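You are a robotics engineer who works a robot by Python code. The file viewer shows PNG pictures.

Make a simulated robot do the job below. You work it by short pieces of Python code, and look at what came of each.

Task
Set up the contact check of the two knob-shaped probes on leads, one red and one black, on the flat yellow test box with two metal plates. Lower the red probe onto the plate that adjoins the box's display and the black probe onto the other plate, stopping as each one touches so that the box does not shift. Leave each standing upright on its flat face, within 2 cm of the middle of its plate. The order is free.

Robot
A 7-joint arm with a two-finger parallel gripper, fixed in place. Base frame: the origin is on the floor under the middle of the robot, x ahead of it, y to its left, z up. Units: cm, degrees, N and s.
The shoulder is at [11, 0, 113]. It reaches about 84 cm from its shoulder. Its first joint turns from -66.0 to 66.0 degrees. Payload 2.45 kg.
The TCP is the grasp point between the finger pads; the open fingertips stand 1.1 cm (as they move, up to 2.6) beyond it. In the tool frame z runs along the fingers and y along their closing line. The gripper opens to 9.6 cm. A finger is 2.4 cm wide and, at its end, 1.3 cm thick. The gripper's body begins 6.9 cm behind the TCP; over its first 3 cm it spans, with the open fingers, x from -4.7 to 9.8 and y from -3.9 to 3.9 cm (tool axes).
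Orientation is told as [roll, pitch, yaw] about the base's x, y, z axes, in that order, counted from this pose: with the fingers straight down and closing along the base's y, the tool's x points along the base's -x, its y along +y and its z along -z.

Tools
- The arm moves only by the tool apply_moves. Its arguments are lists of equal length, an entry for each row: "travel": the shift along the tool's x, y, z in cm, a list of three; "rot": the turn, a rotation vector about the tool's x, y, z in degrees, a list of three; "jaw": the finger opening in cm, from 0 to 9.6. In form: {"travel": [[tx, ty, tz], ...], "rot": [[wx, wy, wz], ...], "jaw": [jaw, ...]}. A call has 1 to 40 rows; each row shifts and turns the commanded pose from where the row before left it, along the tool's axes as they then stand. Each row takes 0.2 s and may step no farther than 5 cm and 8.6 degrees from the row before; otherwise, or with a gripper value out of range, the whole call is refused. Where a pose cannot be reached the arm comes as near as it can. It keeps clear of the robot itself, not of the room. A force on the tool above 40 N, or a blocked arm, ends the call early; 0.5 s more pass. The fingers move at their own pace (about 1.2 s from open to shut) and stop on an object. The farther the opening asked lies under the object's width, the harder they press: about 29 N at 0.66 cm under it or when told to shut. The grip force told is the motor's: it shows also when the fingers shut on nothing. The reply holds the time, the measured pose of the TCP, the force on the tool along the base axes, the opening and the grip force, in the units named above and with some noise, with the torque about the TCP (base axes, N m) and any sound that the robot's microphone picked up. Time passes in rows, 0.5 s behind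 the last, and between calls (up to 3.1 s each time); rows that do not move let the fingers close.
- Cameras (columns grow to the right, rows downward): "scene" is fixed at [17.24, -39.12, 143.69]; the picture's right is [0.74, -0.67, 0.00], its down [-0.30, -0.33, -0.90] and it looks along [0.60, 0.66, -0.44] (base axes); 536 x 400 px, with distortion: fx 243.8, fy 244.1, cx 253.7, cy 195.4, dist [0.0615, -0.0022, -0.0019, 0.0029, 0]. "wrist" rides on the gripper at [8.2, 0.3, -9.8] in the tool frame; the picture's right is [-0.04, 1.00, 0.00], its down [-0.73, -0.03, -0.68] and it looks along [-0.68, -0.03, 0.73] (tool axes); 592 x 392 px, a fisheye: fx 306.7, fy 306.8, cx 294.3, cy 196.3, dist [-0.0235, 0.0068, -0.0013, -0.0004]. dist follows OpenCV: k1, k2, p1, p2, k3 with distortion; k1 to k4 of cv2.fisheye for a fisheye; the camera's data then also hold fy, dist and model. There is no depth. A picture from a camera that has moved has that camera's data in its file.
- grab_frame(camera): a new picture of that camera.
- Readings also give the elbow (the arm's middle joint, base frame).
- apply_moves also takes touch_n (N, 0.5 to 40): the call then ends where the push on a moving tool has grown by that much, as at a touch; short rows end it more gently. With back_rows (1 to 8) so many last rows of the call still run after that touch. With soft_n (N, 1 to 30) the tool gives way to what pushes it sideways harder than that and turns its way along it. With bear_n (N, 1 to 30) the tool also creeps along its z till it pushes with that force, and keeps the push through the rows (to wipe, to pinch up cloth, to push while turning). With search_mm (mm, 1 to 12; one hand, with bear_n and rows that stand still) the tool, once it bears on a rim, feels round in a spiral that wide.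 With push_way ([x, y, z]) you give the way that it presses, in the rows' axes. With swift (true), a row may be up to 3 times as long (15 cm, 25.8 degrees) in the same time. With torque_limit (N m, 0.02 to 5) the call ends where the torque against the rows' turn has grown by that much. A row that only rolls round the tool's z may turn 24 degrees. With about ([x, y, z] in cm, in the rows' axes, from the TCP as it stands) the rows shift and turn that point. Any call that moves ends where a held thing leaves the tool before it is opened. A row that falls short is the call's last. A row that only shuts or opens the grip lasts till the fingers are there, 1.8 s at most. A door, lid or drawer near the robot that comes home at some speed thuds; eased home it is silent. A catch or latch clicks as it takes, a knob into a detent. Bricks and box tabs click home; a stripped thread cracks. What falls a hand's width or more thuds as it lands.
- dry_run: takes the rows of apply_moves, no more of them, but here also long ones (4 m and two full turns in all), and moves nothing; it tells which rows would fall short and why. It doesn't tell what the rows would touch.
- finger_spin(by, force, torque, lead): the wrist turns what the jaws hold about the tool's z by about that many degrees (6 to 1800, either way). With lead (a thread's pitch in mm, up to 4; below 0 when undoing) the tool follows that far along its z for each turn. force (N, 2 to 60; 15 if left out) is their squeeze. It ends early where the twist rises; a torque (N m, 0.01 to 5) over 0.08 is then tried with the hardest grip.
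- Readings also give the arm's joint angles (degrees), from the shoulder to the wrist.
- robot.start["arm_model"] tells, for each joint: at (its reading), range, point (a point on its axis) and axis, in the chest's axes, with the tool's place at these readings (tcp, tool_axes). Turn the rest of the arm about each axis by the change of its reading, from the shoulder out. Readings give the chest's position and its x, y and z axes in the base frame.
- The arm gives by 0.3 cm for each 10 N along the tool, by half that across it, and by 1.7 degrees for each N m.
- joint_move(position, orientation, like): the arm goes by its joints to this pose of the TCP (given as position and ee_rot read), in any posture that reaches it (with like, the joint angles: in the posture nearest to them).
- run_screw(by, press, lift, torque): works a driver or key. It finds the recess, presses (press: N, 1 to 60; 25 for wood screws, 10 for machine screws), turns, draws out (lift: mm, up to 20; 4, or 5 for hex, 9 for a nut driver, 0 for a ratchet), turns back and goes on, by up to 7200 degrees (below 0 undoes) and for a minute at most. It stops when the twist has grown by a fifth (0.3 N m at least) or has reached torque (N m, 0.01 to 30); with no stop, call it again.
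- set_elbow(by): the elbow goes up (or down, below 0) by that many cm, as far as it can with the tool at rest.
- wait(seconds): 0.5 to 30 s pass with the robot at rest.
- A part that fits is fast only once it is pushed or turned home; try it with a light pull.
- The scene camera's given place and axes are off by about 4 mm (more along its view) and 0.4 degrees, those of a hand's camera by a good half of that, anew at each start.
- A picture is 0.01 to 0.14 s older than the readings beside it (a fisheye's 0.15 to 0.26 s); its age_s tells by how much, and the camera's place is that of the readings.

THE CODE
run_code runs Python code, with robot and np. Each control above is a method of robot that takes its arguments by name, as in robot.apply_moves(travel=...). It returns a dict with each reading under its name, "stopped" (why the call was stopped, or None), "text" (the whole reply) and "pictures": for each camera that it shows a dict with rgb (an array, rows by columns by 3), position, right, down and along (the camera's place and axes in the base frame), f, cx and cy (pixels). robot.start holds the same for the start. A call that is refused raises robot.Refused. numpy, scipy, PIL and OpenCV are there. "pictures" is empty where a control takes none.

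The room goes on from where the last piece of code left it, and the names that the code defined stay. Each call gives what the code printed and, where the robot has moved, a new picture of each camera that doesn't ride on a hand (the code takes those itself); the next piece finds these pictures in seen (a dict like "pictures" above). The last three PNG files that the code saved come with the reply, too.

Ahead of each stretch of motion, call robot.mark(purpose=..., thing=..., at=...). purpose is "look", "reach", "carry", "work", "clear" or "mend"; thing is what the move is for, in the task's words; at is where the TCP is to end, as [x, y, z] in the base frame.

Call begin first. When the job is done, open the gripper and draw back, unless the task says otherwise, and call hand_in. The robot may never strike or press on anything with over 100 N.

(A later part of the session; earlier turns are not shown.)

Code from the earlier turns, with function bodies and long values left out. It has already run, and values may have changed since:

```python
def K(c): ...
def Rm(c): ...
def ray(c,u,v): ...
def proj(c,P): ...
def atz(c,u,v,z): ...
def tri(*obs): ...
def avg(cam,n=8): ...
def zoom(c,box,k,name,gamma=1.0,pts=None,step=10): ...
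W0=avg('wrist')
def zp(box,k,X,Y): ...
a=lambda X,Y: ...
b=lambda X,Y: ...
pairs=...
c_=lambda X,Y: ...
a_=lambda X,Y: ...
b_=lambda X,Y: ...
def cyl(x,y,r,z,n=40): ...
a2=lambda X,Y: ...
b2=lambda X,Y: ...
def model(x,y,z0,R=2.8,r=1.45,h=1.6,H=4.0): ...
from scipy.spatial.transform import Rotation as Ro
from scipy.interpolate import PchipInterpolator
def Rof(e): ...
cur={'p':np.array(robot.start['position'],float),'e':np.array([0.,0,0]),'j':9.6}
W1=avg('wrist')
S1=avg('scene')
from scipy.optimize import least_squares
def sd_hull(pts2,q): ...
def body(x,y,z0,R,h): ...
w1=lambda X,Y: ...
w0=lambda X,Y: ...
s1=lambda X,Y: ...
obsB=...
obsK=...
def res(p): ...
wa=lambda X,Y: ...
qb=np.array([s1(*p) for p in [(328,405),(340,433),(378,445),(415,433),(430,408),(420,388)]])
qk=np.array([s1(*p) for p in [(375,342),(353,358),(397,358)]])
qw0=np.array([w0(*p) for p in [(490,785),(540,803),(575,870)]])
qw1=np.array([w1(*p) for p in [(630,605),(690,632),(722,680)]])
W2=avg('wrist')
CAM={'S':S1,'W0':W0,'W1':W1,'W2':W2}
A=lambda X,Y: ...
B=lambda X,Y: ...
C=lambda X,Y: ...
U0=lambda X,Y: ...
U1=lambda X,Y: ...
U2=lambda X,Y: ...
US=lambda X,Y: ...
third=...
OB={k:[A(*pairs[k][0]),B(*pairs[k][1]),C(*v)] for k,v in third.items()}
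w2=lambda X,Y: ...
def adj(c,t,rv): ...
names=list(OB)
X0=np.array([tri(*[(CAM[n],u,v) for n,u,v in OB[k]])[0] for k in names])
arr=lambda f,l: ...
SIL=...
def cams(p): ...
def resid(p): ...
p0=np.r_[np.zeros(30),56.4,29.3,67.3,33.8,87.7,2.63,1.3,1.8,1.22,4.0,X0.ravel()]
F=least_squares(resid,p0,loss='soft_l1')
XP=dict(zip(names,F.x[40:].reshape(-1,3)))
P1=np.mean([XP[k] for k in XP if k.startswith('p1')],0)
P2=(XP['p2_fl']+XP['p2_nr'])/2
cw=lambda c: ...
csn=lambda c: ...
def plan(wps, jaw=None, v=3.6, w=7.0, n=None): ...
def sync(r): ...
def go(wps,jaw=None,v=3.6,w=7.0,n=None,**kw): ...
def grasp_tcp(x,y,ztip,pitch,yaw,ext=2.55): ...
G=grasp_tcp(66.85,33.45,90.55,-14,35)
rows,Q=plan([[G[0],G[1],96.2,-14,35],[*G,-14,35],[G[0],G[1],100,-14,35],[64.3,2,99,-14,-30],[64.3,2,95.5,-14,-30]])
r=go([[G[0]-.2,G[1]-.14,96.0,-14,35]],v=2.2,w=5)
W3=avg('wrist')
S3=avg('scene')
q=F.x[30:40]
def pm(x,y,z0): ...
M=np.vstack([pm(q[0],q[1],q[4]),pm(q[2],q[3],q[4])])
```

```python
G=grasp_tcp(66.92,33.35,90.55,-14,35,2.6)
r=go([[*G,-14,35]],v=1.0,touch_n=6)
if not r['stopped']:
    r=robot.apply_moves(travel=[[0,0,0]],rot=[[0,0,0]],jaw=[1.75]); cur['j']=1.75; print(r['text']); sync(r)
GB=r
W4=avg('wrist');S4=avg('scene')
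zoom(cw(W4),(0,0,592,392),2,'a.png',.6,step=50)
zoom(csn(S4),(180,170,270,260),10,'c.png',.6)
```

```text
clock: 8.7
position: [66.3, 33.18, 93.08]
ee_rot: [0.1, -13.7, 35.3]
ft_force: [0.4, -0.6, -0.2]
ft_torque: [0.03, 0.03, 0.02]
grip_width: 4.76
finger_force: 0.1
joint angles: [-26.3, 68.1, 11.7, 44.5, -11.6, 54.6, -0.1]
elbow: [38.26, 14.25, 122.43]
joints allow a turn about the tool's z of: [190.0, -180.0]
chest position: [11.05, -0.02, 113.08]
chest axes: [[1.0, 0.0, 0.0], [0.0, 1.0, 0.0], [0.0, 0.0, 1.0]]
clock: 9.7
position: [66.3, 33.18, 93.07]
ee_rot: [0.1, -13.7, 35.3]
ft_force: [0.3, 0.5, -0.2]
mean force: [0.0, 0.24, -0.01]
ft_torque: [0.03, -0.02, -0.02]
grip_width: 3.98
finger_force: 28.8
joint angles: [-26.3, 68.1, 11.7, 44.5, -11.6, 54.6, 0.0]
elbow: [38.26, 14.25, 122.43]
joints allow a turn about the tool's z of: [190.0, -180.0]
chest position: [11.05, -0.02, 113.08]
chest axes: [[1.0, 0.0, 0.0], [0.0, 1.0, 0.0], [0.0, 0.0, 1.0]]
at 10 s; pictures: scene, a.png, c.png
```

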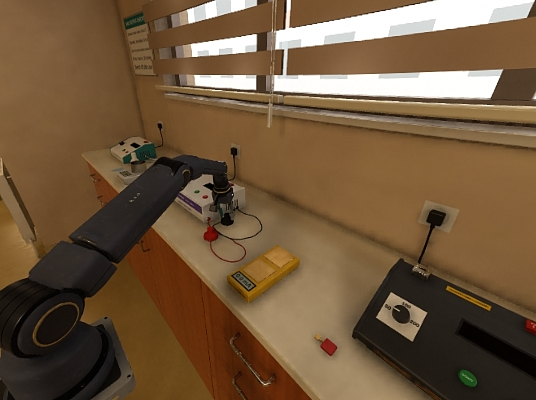

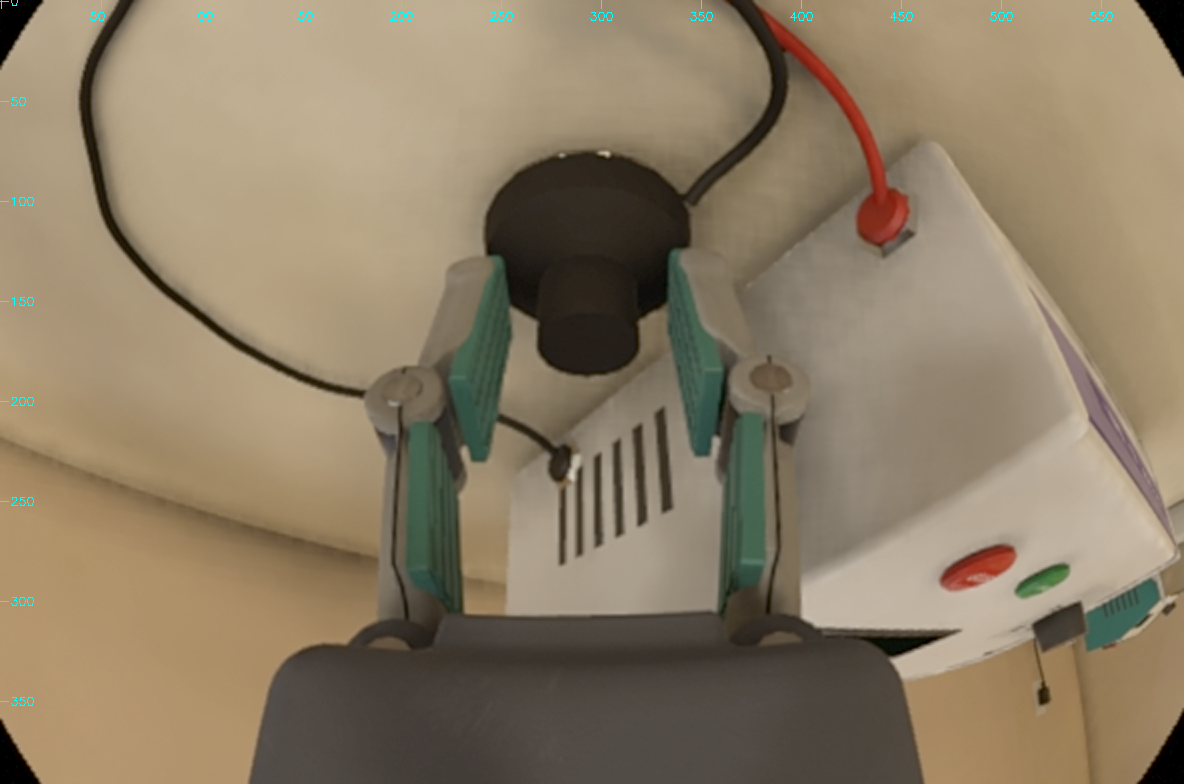

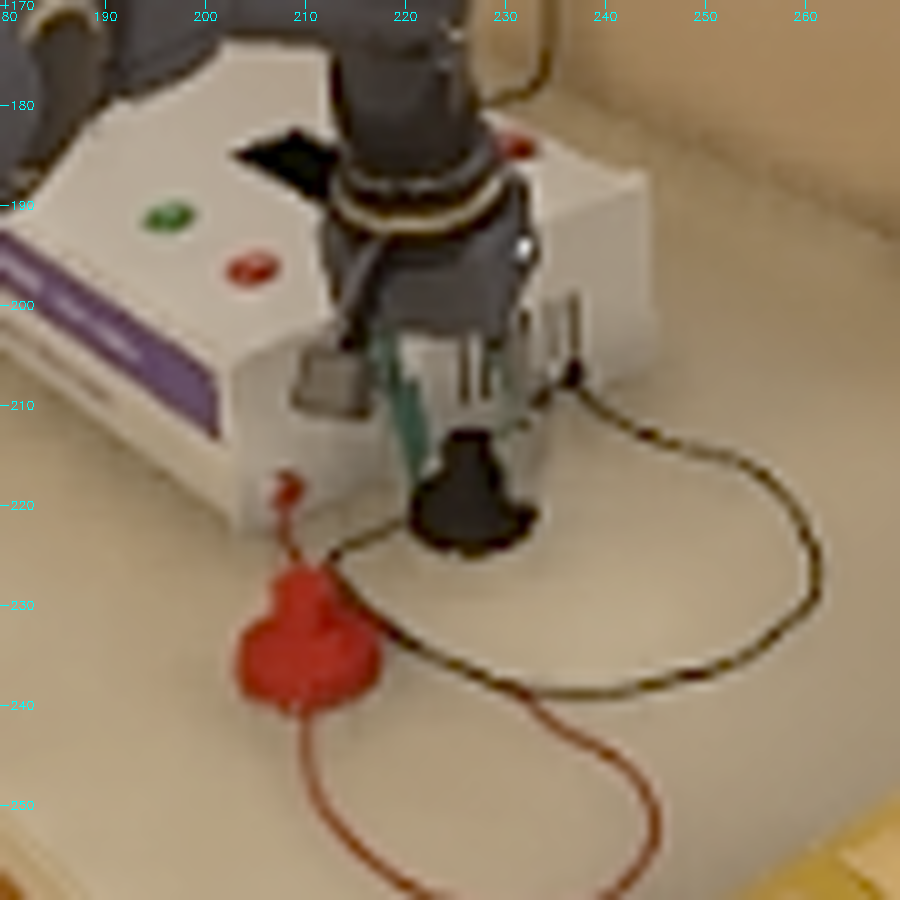

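```python
r=robot.wait(seconds=0.5); print(r['text'])
W4=avg('wrist')
M=np.vstack([pm(66.92,33.35,q[4]),cyl(66.92,33.35,2.0,q[4]+q[7])])
zoom(cw(W4),(210,60,380,240),6,'b.png',.45,M)
```

```text
clock: 10.2
position: [66.3, 33.18, 93.07]
ee_rot: [0.1, -13.7, 35.3]
ft_force: [-1.0, 0.0, -0.4]
mean force: [-0.06, 0.23, 0.01]
ft_torque: [0.02, 0.02, 0.02]
grip_width: 3.98
finger_force: 28.6
joint angles: [-26.3, 68.1, 11.7, 44.5, -11.6, 54.6, 0.0]
elbow: [38.26, 14.25, 122.43]
chest position: [11.05, -0.02, 113.08]
chest axes: [[1.0, 0.0, 0.0], [0.0, 1.0, 0.0], [0.0, 0.0, 1.0]]
at 10 s; pictures: scene, b.png
```

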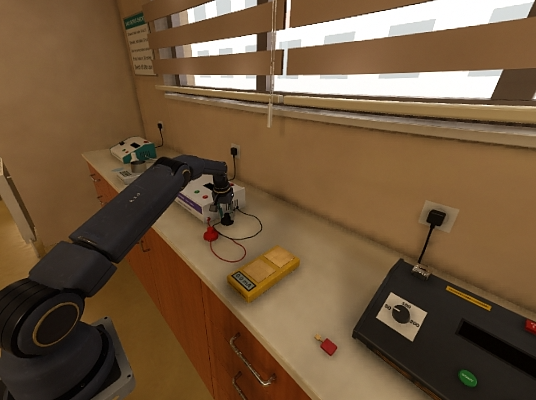

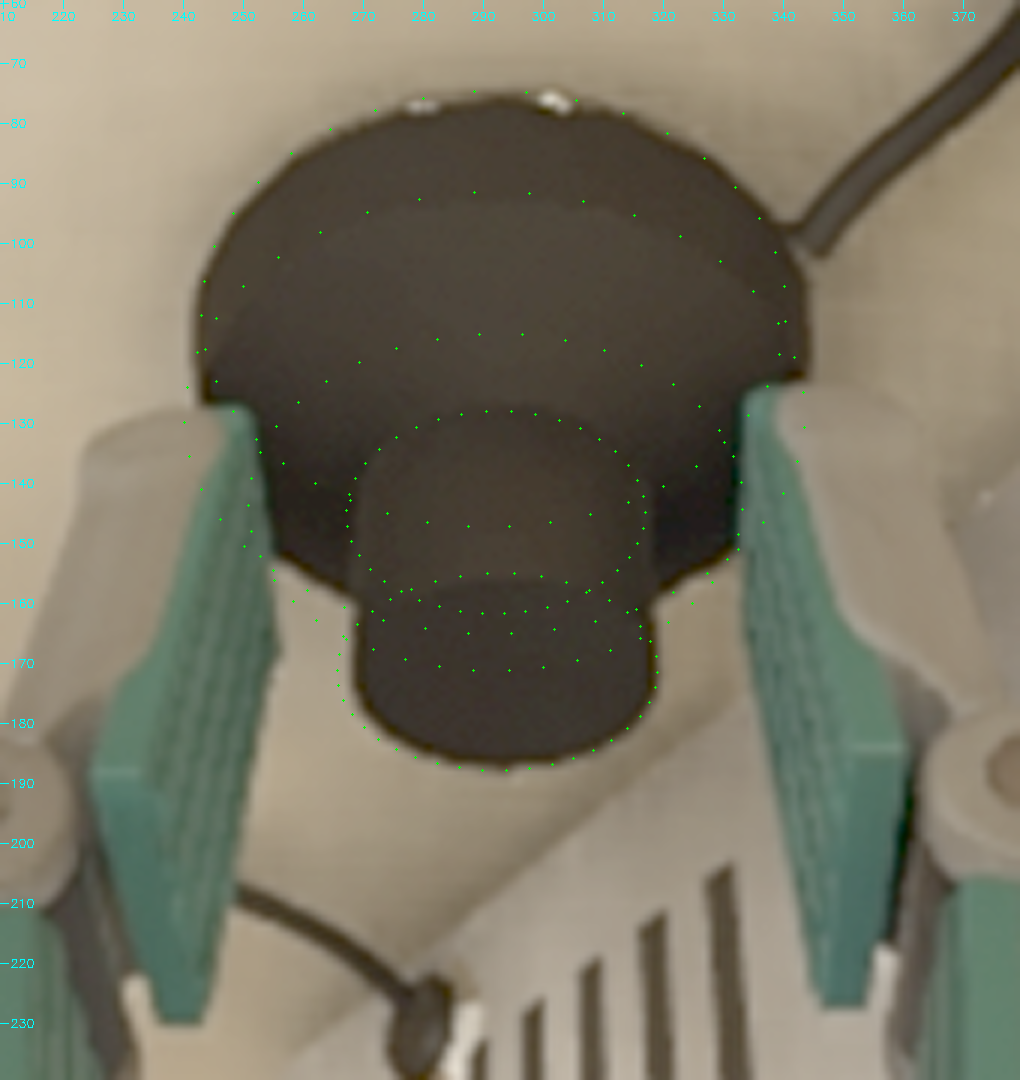

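```python
G=np.array([66.5,33.2,93.55])
robot.mark(purpose='mend',thing='black probe',at=G.tolist())
r=robot.apply_moves(travel=[[0,0,0]],rot=[[0,0,0]],jaw=[4.5]); cur['j']=4.5; sync(r); print(r['grip_width'],r['finger_force'])
r=go([[*G,-13.7,35.3]],n=2)
r=robot.apply_moves(travel=[[0,0,0]],rot=[[0,0,0]],jaw=[1.6]); cur['j']=1.6; print(r['text']); sync(r)
GB=r
W4=avg('wrist')
zoom(cw(W4),(210,60,380,240),6,'b.png',.45,pm(66.92,33.35,q[4]))
```

```text
4.44 0.1
clock: 12.1
position: [66.74, 33.17, 93.31]
ee_rot: [0.1, -13.7, 35.3]
ft_force: [-0.1, 0.2, 0.1]
ft_torque: [0.01, -0.01, 0.01]
grip_width: 4.44
finger_force: 0.0
joint angles: [-26.2, 68.4, 11.8, 43.0, -11.6, 55.7, -0.5]
elbow: [38.58, 14.1, 122.38]
joints allow a turn about the tool's z of: [190.0, -180.0]
chest position: [11.05, -0.02, 113.08]
chest axes: [[1.0, 0.0, 0.0], [0.0, 1.0, 0.0], [0.0, 0.0, 1.0]]
clock: 13.1
position: [66.73, 33.2, 93.35]
ee_rot: [0.0, -13.8, 35.1]
ft_force: [0.0, 0.6, 1.7]
mean force: [-0.45, 0.33, 0.54]
ft_torque: [-0.03, 0.0, 0.01]
grip_width: 3.56
finger_force: 29.5
joint angles: [-26.2, 68.3, 11.9, 43.1, -11.5, 55.7, -0.5]
elbow: [38.58, 14.1, 122.38]
joints allow a turn about the tool's z of: [190.0, -180.0]
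chest position: [11.05, -0.02, 113.08]
chest axes: [[1.0, 0.0, 0.0], [0.0, 1.0, 0.0], [0.0, 0.0, 1.0]]
at 13 s; pictures: scene, b.png
```

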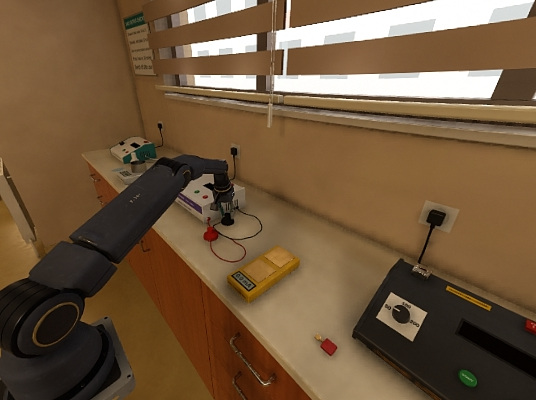

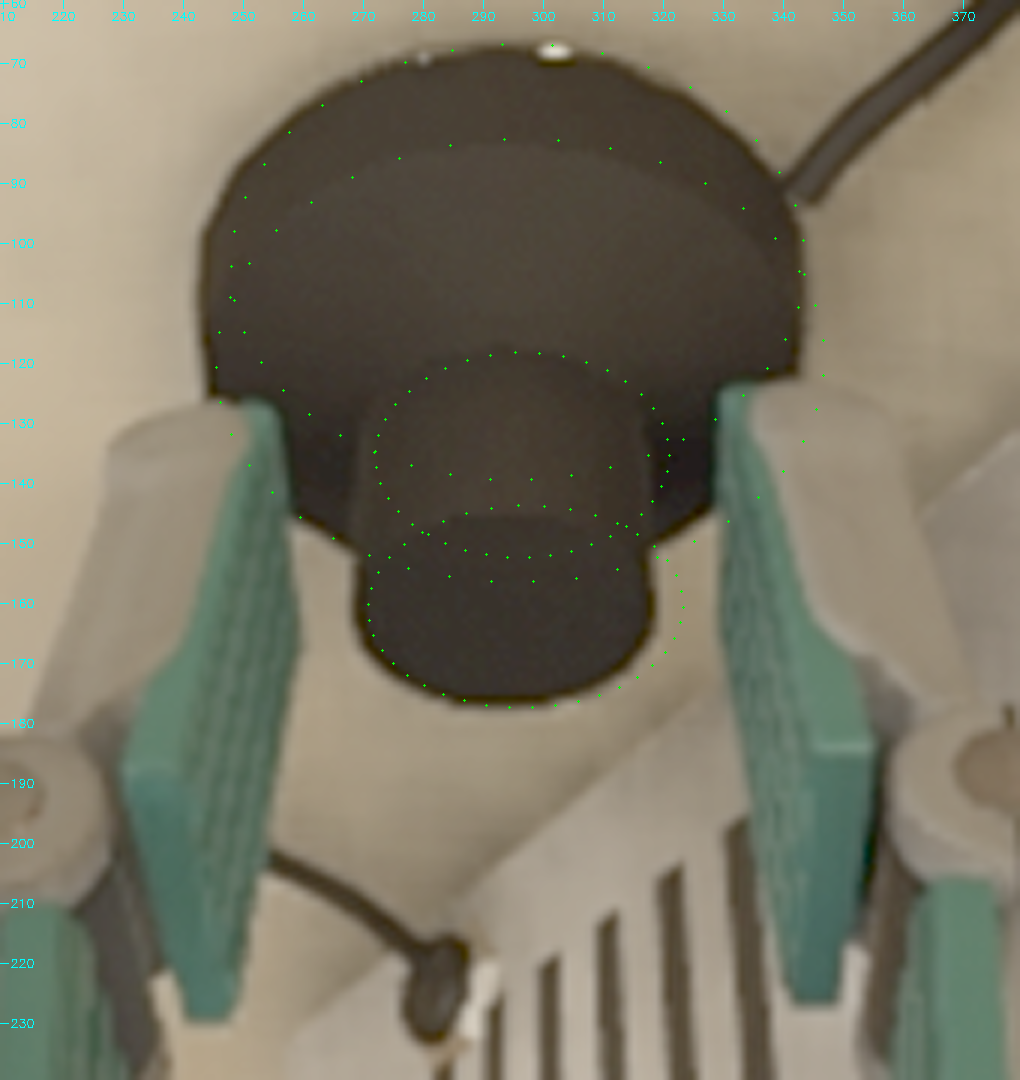

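```python
G=np.array([66.62,33.13,93.75])
robot.mark(purpose='mend',thing='black probe',at=G.tolist())
r=robot.apply_moves(travel=[[0,0,0]],rot=[[0,0,0]],jaw=[4.1]); cur['j']=4.1; sync(r); print(r['grip_width'],r['finger_force'],r['position'])
r=go([[*G,-13.7,35.1]],n=2)
if 93.65<=r['position'][2]<=94.0:
    r=robot.apply_moves(travel=[[0,0,0]],rot=[[0,0,0]],jaw=[1.6]); cur['j']=1.6; print(r['text']); sync(r)
GB=r
W4=avg('wrist')
zoom(cw(W4),(210,50,380,230),6,'b.png',.45,pm(66.92,33.35,q[4]))
```

```text
4.13 0.0 [66.74, 33.18, 93.34]
clock: 14.7
position: [66.49, 33.25, 93.76]
ee_rot: [0.0, -13.8, 35.1]
ft_force: [0.6, 0.0, -0.6]
ft_torque: [0.05, -0.01, 0.02]
grip_width: 4.13
finger_force: 0.1
joint angles: [-26.2, 67.6, 11.9, 43.8, -11.5, 55.6, -0.4]
elbow: [38.54, 14.24, 122.91]
joints allow a turn about the tool's z of: [190.0, -180.0]
chest position: [11.05, -0.02, 113.08]
chest axes: [[1.0, 0.0, 0.0], [0.0, 1.0, 0.0], [0.0, 0.0, 1.0]]
clock: 15.9
position: [66.5, 33.24, 93.76]
ee_rot: [0.0, -13.8, 35.1]
ft_force: [0.9, -0.8, 0.2]
mean force: [-0.08, 0.11, -0.06]
ft_torque: [-0.01, -0.02, -0.05]
grip_width: 3.14
finger_force: 28.6
joint angles: [-26.2, 67.6, 11.8, 43.8, -11.5, 55.6, -0.3]
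elbow: [38.54, 14.24, 122.91]
joints allow a turn about the tool's z of: [190.0, -180.0]
chest position: [11.05, -0.02, 113.08]
chest axes: [[1.0, 0.0, 0.0], [0.0, 1.0, 0.0], [0.0, 0.0, 1.0]]
at 16 s; pictures: scene, b.png
```

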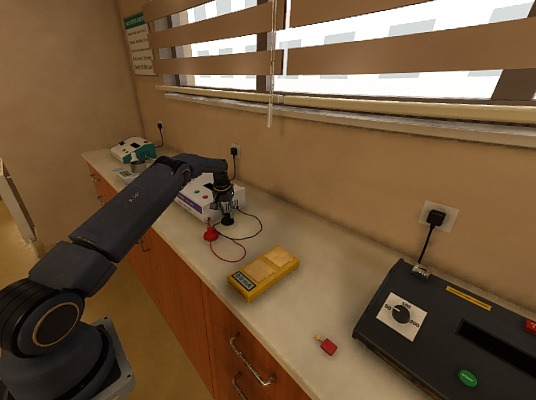

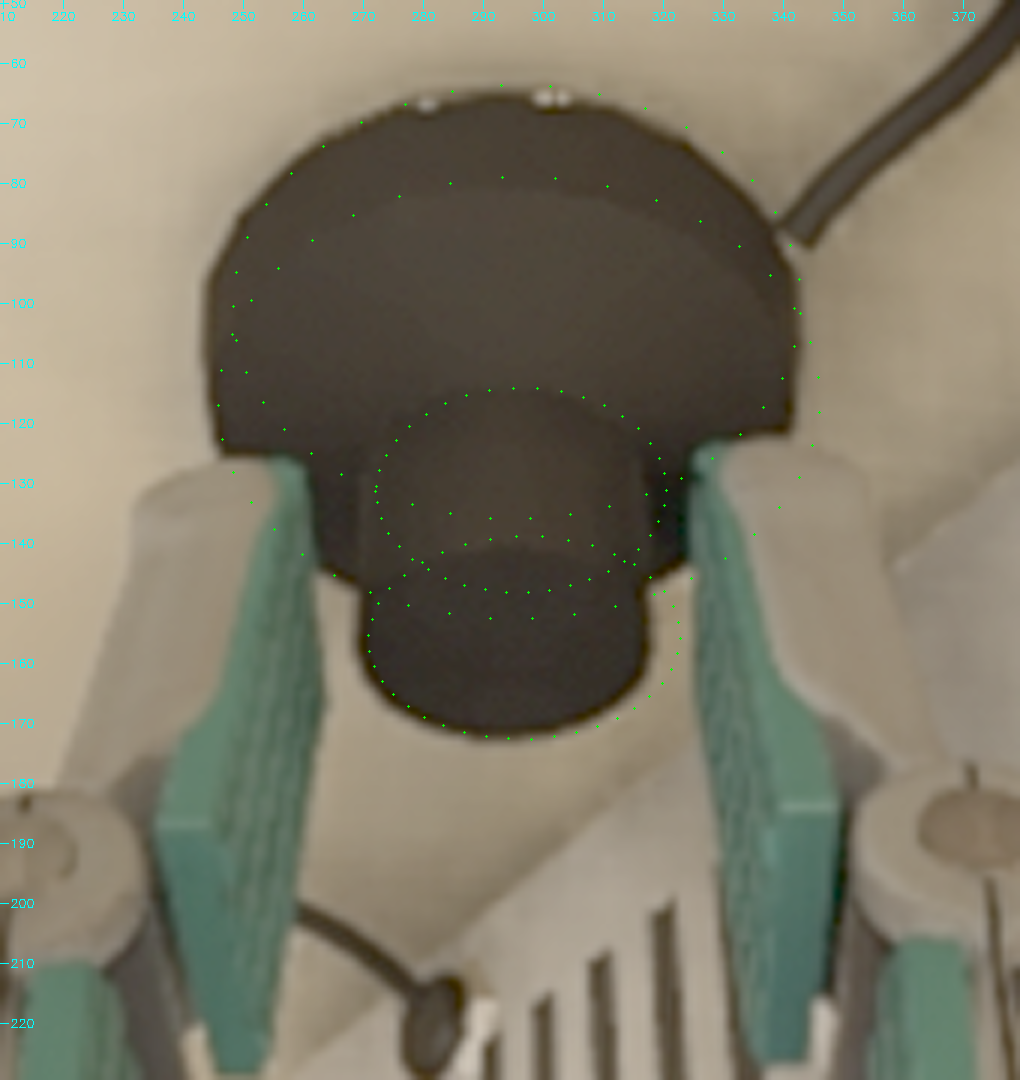

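```python
robot.mark(purpose='carry',thing='black probe',at=[64.25,2.05,96.5])
r=go([[66.5,32.7,95.2,-13.8,34],[66.2,28.5,96.0,-13.8,25]],v=1.6,w=4)
W5=avg('wrist');S5=avg('scene')
zoom(cw(W5),(0,0,592,392),2,'a.png',.6,step=50)
zoom(cw(W5),(210,50,380,230),6,'b.png',.45)
zoom(csn(S5),(180,170,310,310),8,'c.png',.6)
```

```text
clock: 17.6
position: [66.1, 28.29, 96.15]
ee_rot: [0.1, -13.7, 25.1]
ft_force: [-0.4, -0.6, -0.8]
ft_torque: [0.03, -0.01, 0.01]
grip_width: 3.14
finger_force: 29.0
joint angles: [-22.1, 58.7, 11.6, 57.5, -13.2, 51.1, 8.9]
elbow: [37.52, 11.36, 127.4]
joints allow a turn about the tool's z of: [190.0, -200.0]
chest position: [11.05, -0.02, 113.08]
chest axes: [[1.0, 0.0, 0.0], [0.0, 1.0, 0.0], [0.0, 0.0, 1.0]]
at 18 s; pictures: scene, a.png, b.png, c.png
```

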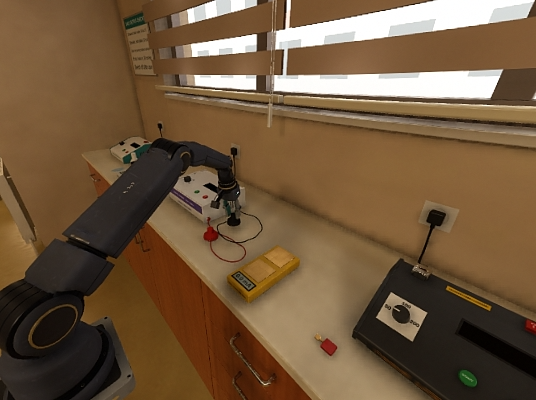

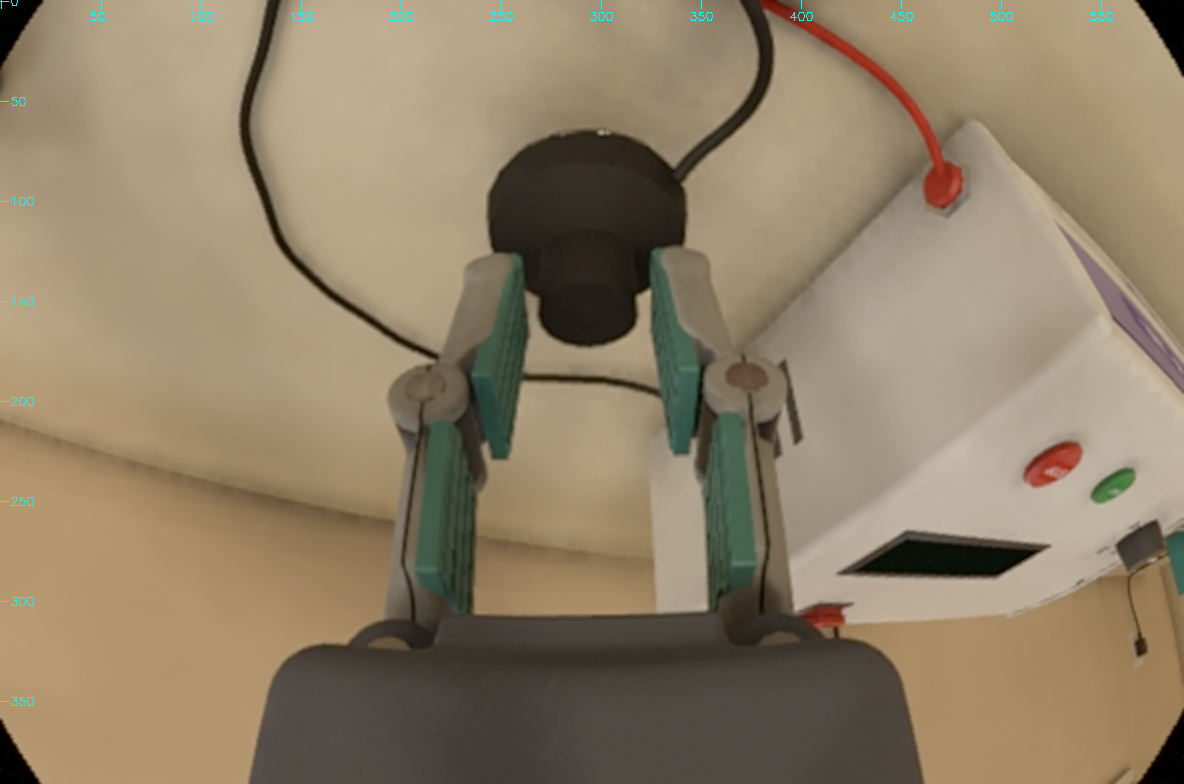

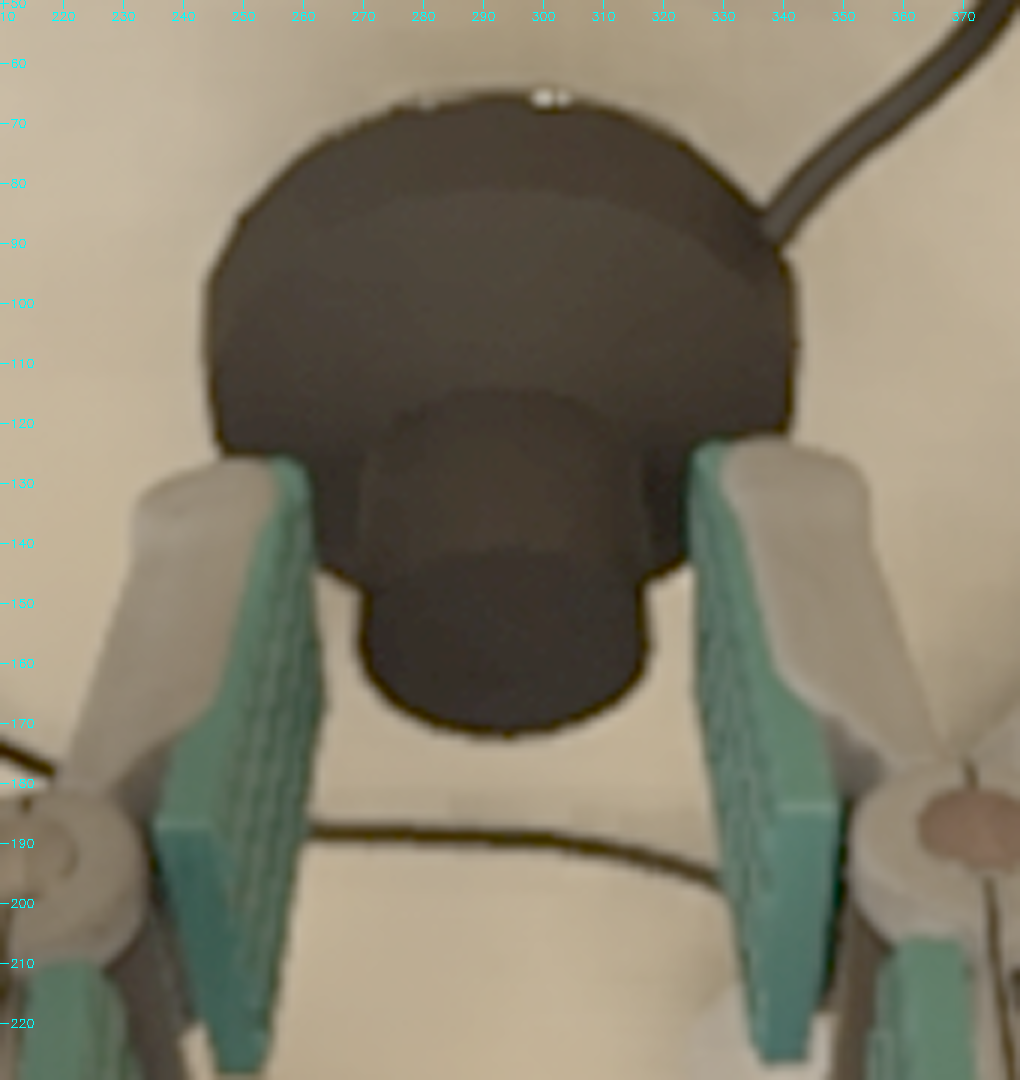

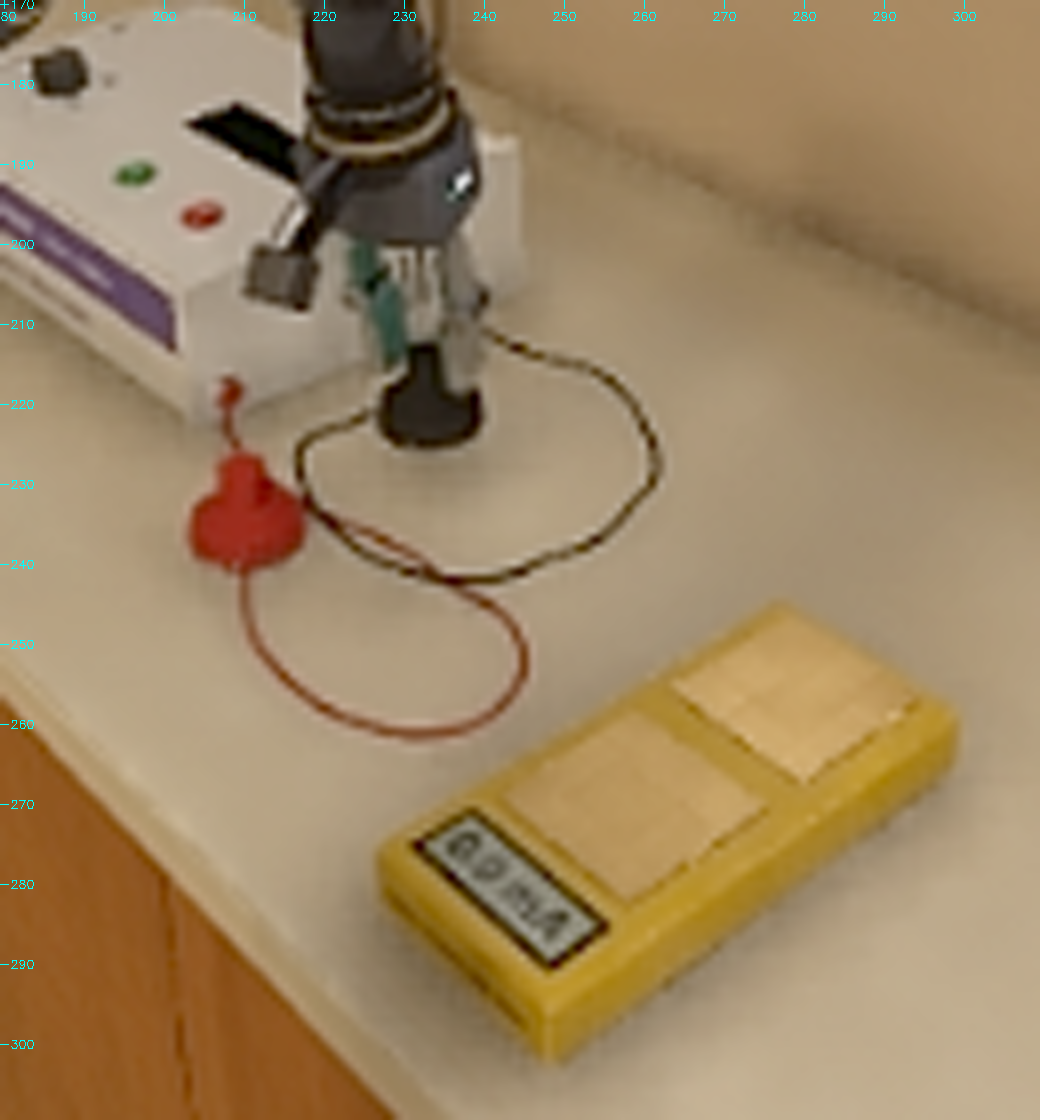

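```python
r=go([[65.1,13.5,98.0,-13.8,-12]],v=2.6,w=6)
W6=avg('wrist');S6=avg('scene')
zoom(cw(W6),(0,0,592,392),2,'a.png',.6,step=50)
zoom(csn(S6),(180,170,310,310),8,'c.png',.6)
```

```text
clock: 20.1
position: [65.28, 13.53, 98.23]
ee_rot: [0.0, -13.8, -12.4]
ft_force: [0.0, -0.6, -0.6]
ft_torque: [0.01, -0.02, -0.02]
grip_width: 3.14
finger_force: 29.1
joint angles: [-17.2, 45.9, -1.1, 78.0, -8.2, 44.2, 34.2]
elbow: [34.89, 7.74, 133.39]
joints allow a turn about the tool's z of: [180.0, -240.0]
chest position: [11.05, -0.02, 113.08]
chest axes: [[1.0, 0.0, 0.0], [0.0, 1.0, 0.0], [0.0, 0.0, 1.0]]
at 20 s; pictures: scene, a.png, c.png
```

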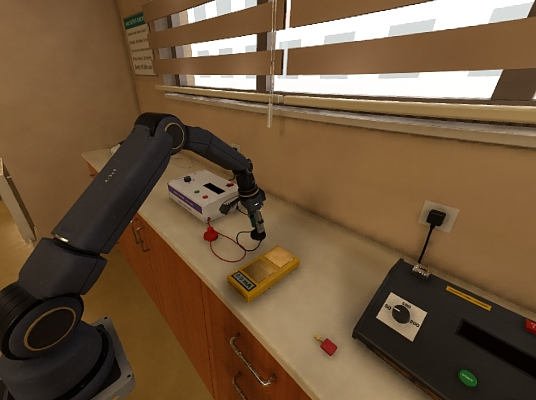

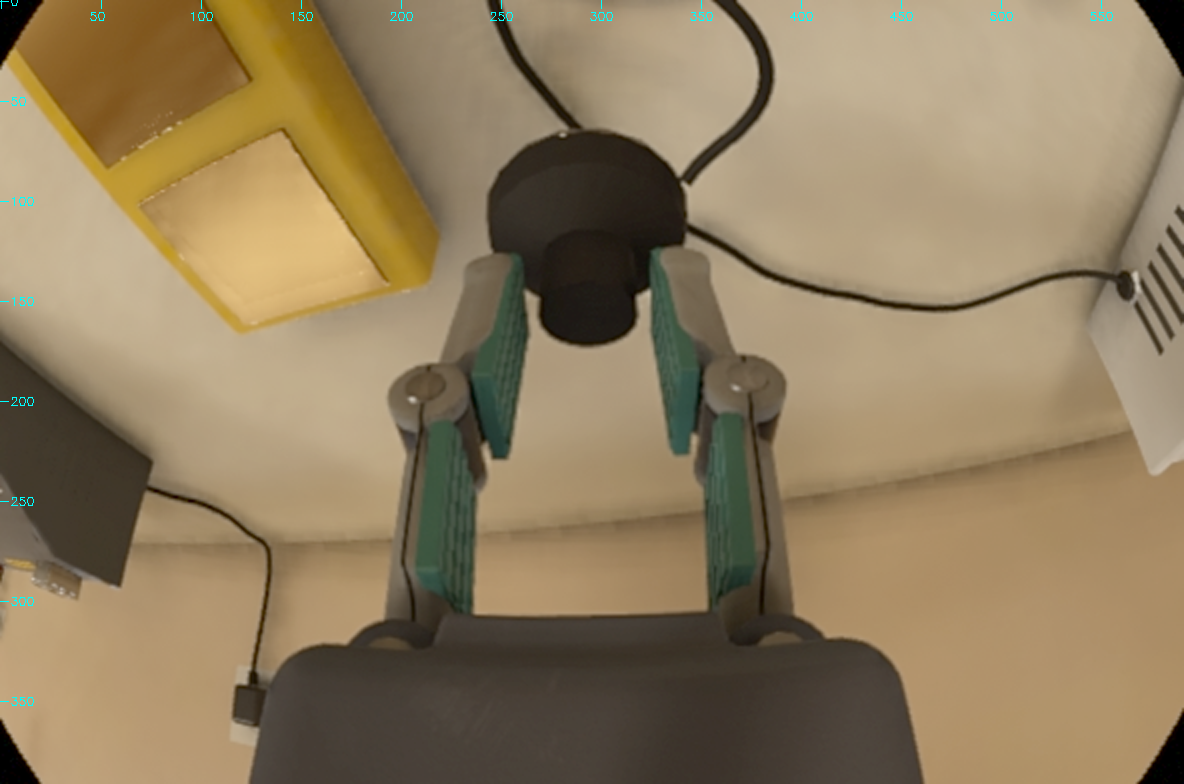

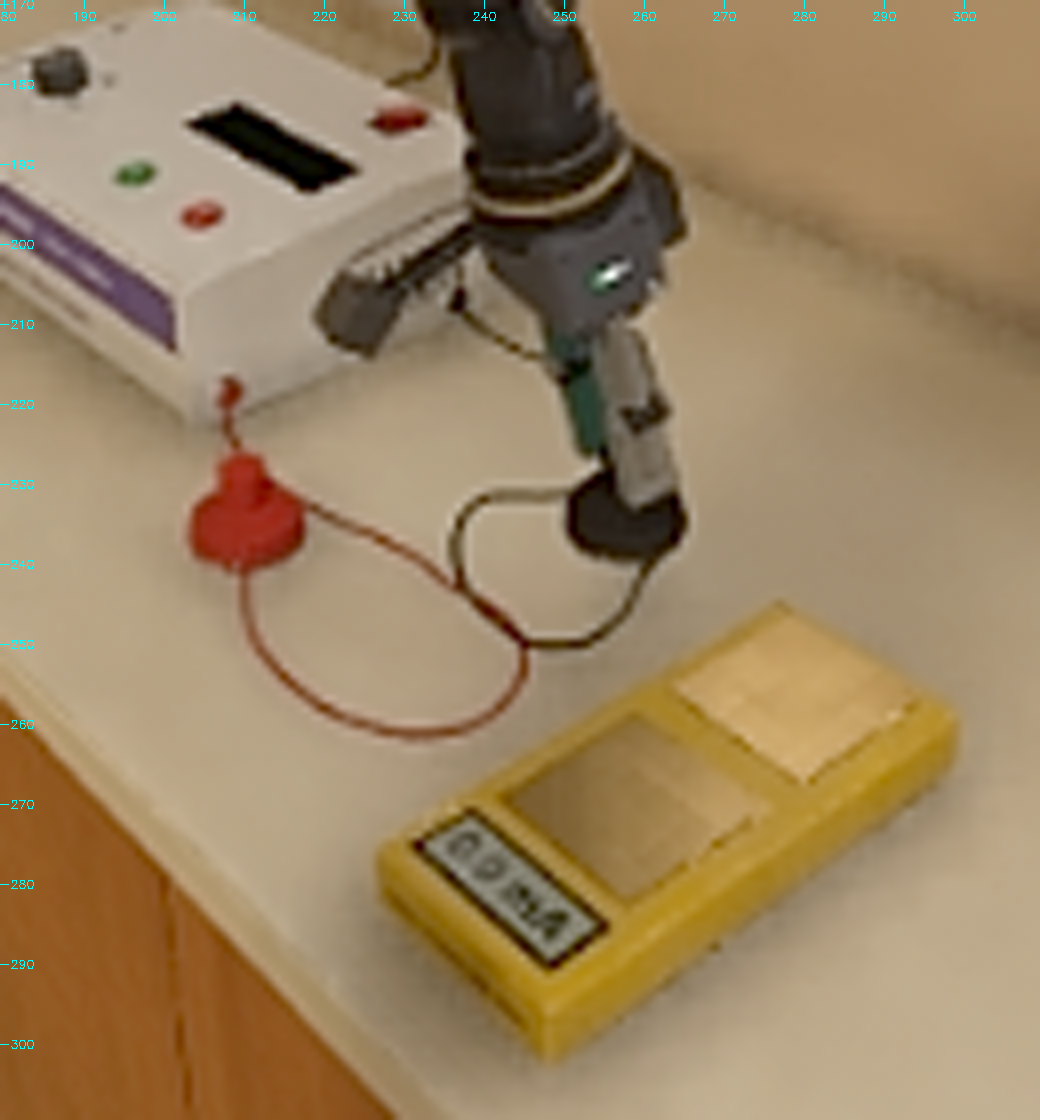

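```python
pc=np.array([atz(cw(W6),*zp((0,0),2,*p),90.9) for p in [(284,129),(140,203),(388,286),(245,324)]]); print(pc.round(2),pc.mean(0))
P2m=(pc.mean(0)+P2)/2
yaw=-38; off=0.42*np.array([np.cos(np.radians(yaw)),np.sin(np.radians(yaw))])
T=P2m[:2]-off; print(T)
r=go([[T[0],T[1],97.8,-13.8,yaw]],v=2.0,w=5)
W7=avg('wrist');S7=avg('scene')
zoom(cw(W7),(0,0,592,392),2,'a.png',.6,step=50)
zoom(csn(S7),(180,170,310,310),8,'c.png',.6)
```

```text
[[60.88  5.56 90.9 ]
 [60.83 -1.52 90.9 ]
 [68.09  5.4  90.9 ]
 [67.96 -1.76 90.9 ]] [64.43904406  1.92087083 90.9       ]
[64.18644925  2.14036884]
clock: 22.3
position: [64.2, 2.26, 97.61]
ee_rot: [0.0, -14.0, -37.8]
ft_force: [0.8, 0.7, -0.8]
ft_torque: [0.01, 0.01, 0.03]
grip_width: 3.14
finger_force: 28.5
joint angles: [-12.6, 43.5, -9.7, 84.5, -4.5, 42.3, 46.9]
elbow: [34.74, 4.74, 134.22]
joints allow a turn about the tool's z of: [160.0, -250.0]
chest position: [11.05, -0.02, 113.08]
chest axes: [[1.0, 0.0, 0.0], [0.0, 1.0, 0.0], [0.0, 0.0, 1.0]]
at 22 s; pictures: scene, a.png, c.png
```

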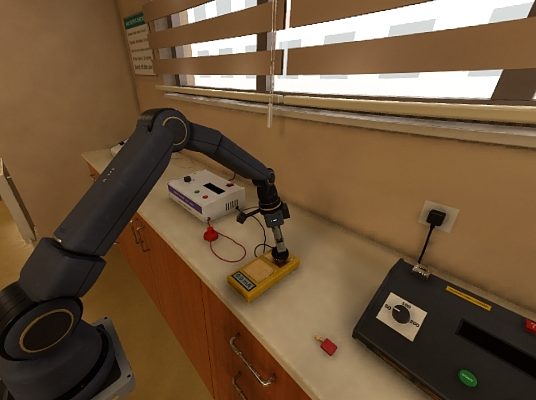

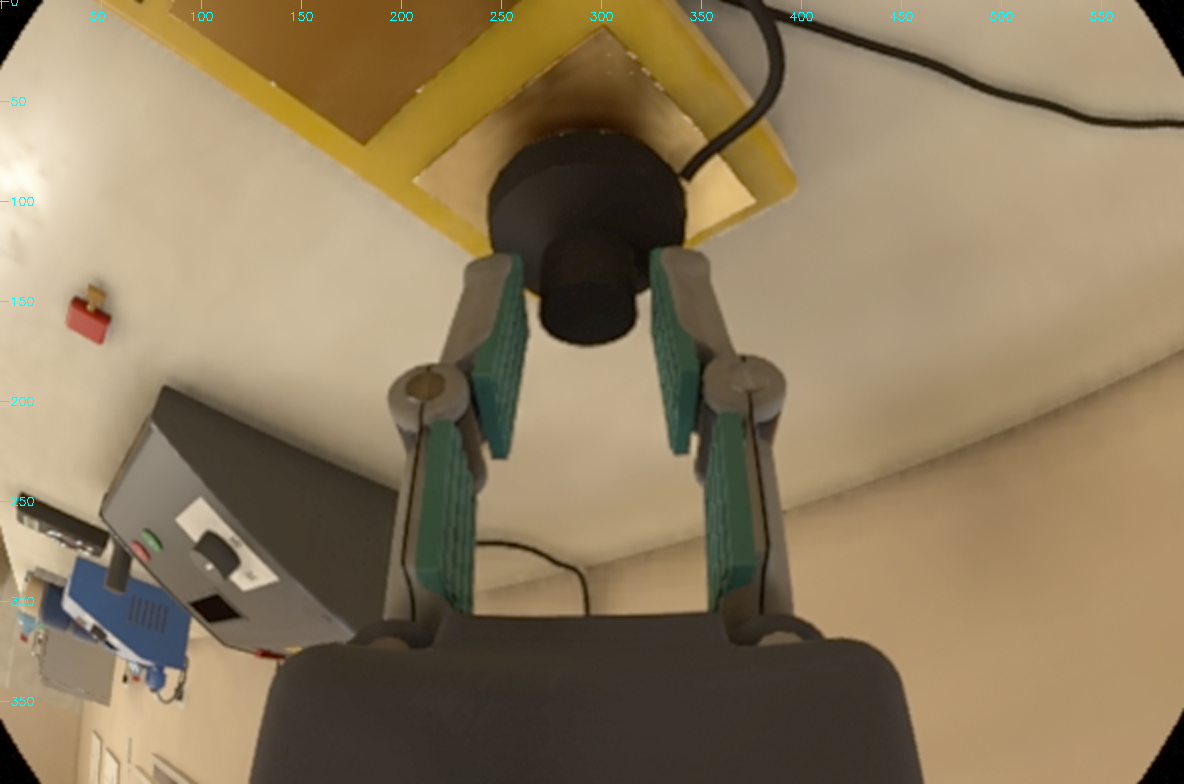

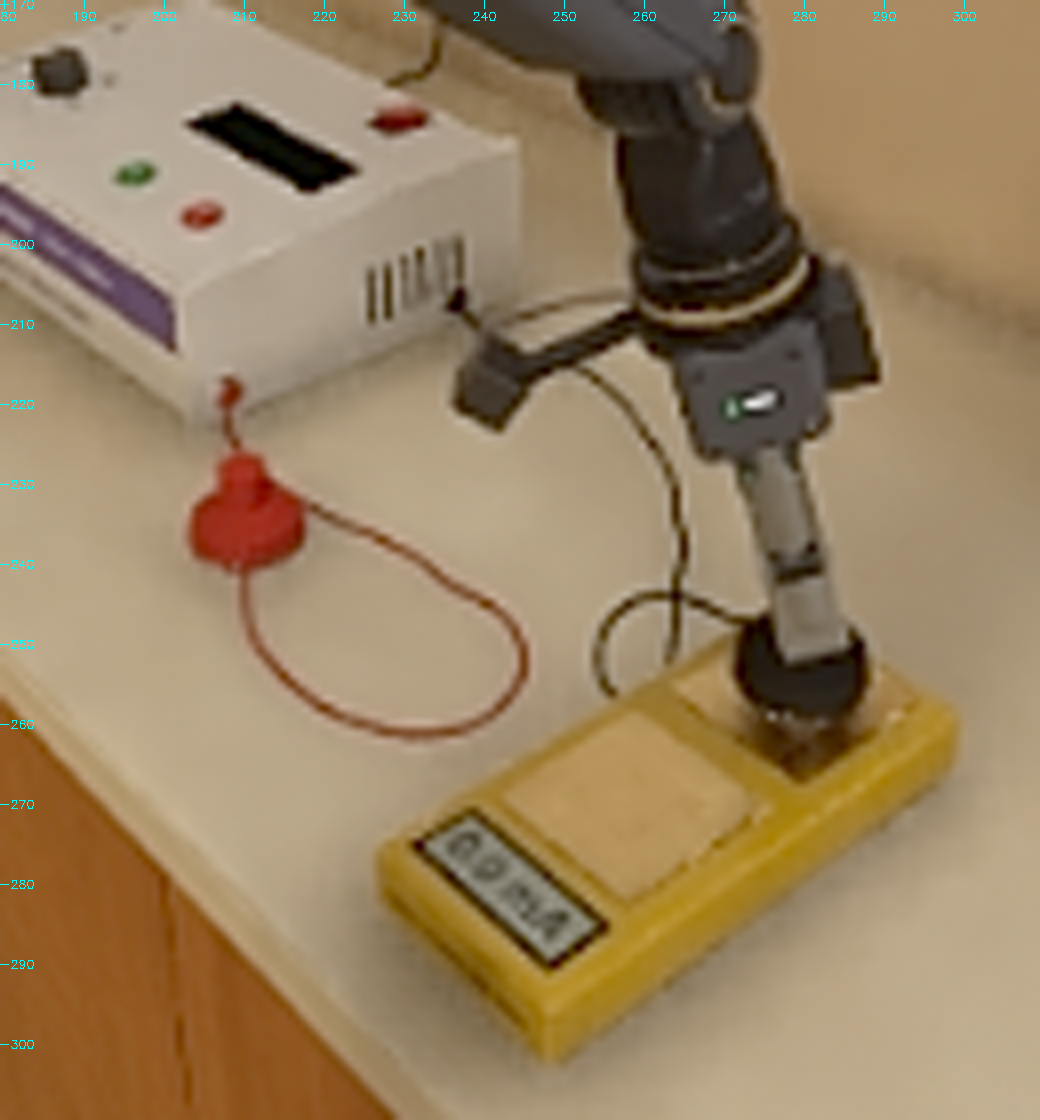

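```python
pc=np.array([atz(cw(W7),*zp((0,0),2,*p),90.9) for p in [(412,180),(757,202),(604,26)]]); print(pc.round(2),pc[:2].mean(0))
def lower(d,step=.11,touch=2.0):
    Ra=Rof(cur['e']); n=int(round(d/step)); t=(Ra.T@np.array([0,0,-step])).tolist()
    r=robot.apply_moves(travel=[t]*n,rot=[[0,0,0]]*n,jaw=[cur['j']]*n,touch_n=touch); sync(r); print(r['text']); return r
robot.mark(purpose='carry',thing='black probe',at=[64.2,2.2,96.55])
r=lower(1.8)
W8=avg('wrist');S8=avg('scene')
zoom(cw(W8),(170,0,430,200),4,'a.png',.6)
zoom(csn(S8),(220,220,310,310),11,'c.png',.6)
```

```text
[[60.59 -1.66 90.9 ]
 [67.84  5.51 90.9 ]
 [60.62  5.47 90.9 ]] [64.21666619  1.92794796 90.9       ]
clock: 24.1
position: [64.16, 2.03, 97.02]
ee_rot: [0.0, -14.0, -37.7]
ft_force: [-0.5, 0.3, -0.7]
ft_torque: [-0.02, 0.02, 0.01]
grip_width: 3.14
finger_force: 28.4
joint angles: [-12.4, 44.0, -9.6, 84.9, -4.4, 41.4, 46.8]
elbow: [34.66, 4.77, 134.2]
joints allow a turn about the tool's z of: [170.0, -250.0]
chest position: [11.05, -0.02, 113.08]
chest axes: [[1.0, 0.0, 0.0], [0.0, 1.0, 0.0], [0.0, 0.0, 1.0]]
stopped in row 7: the force on the tool changed by as much as was asked; the commanded pose now lies on the row's line, as far along as the tool got
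at 24 s; pictures: scene, a.png, c.png
```

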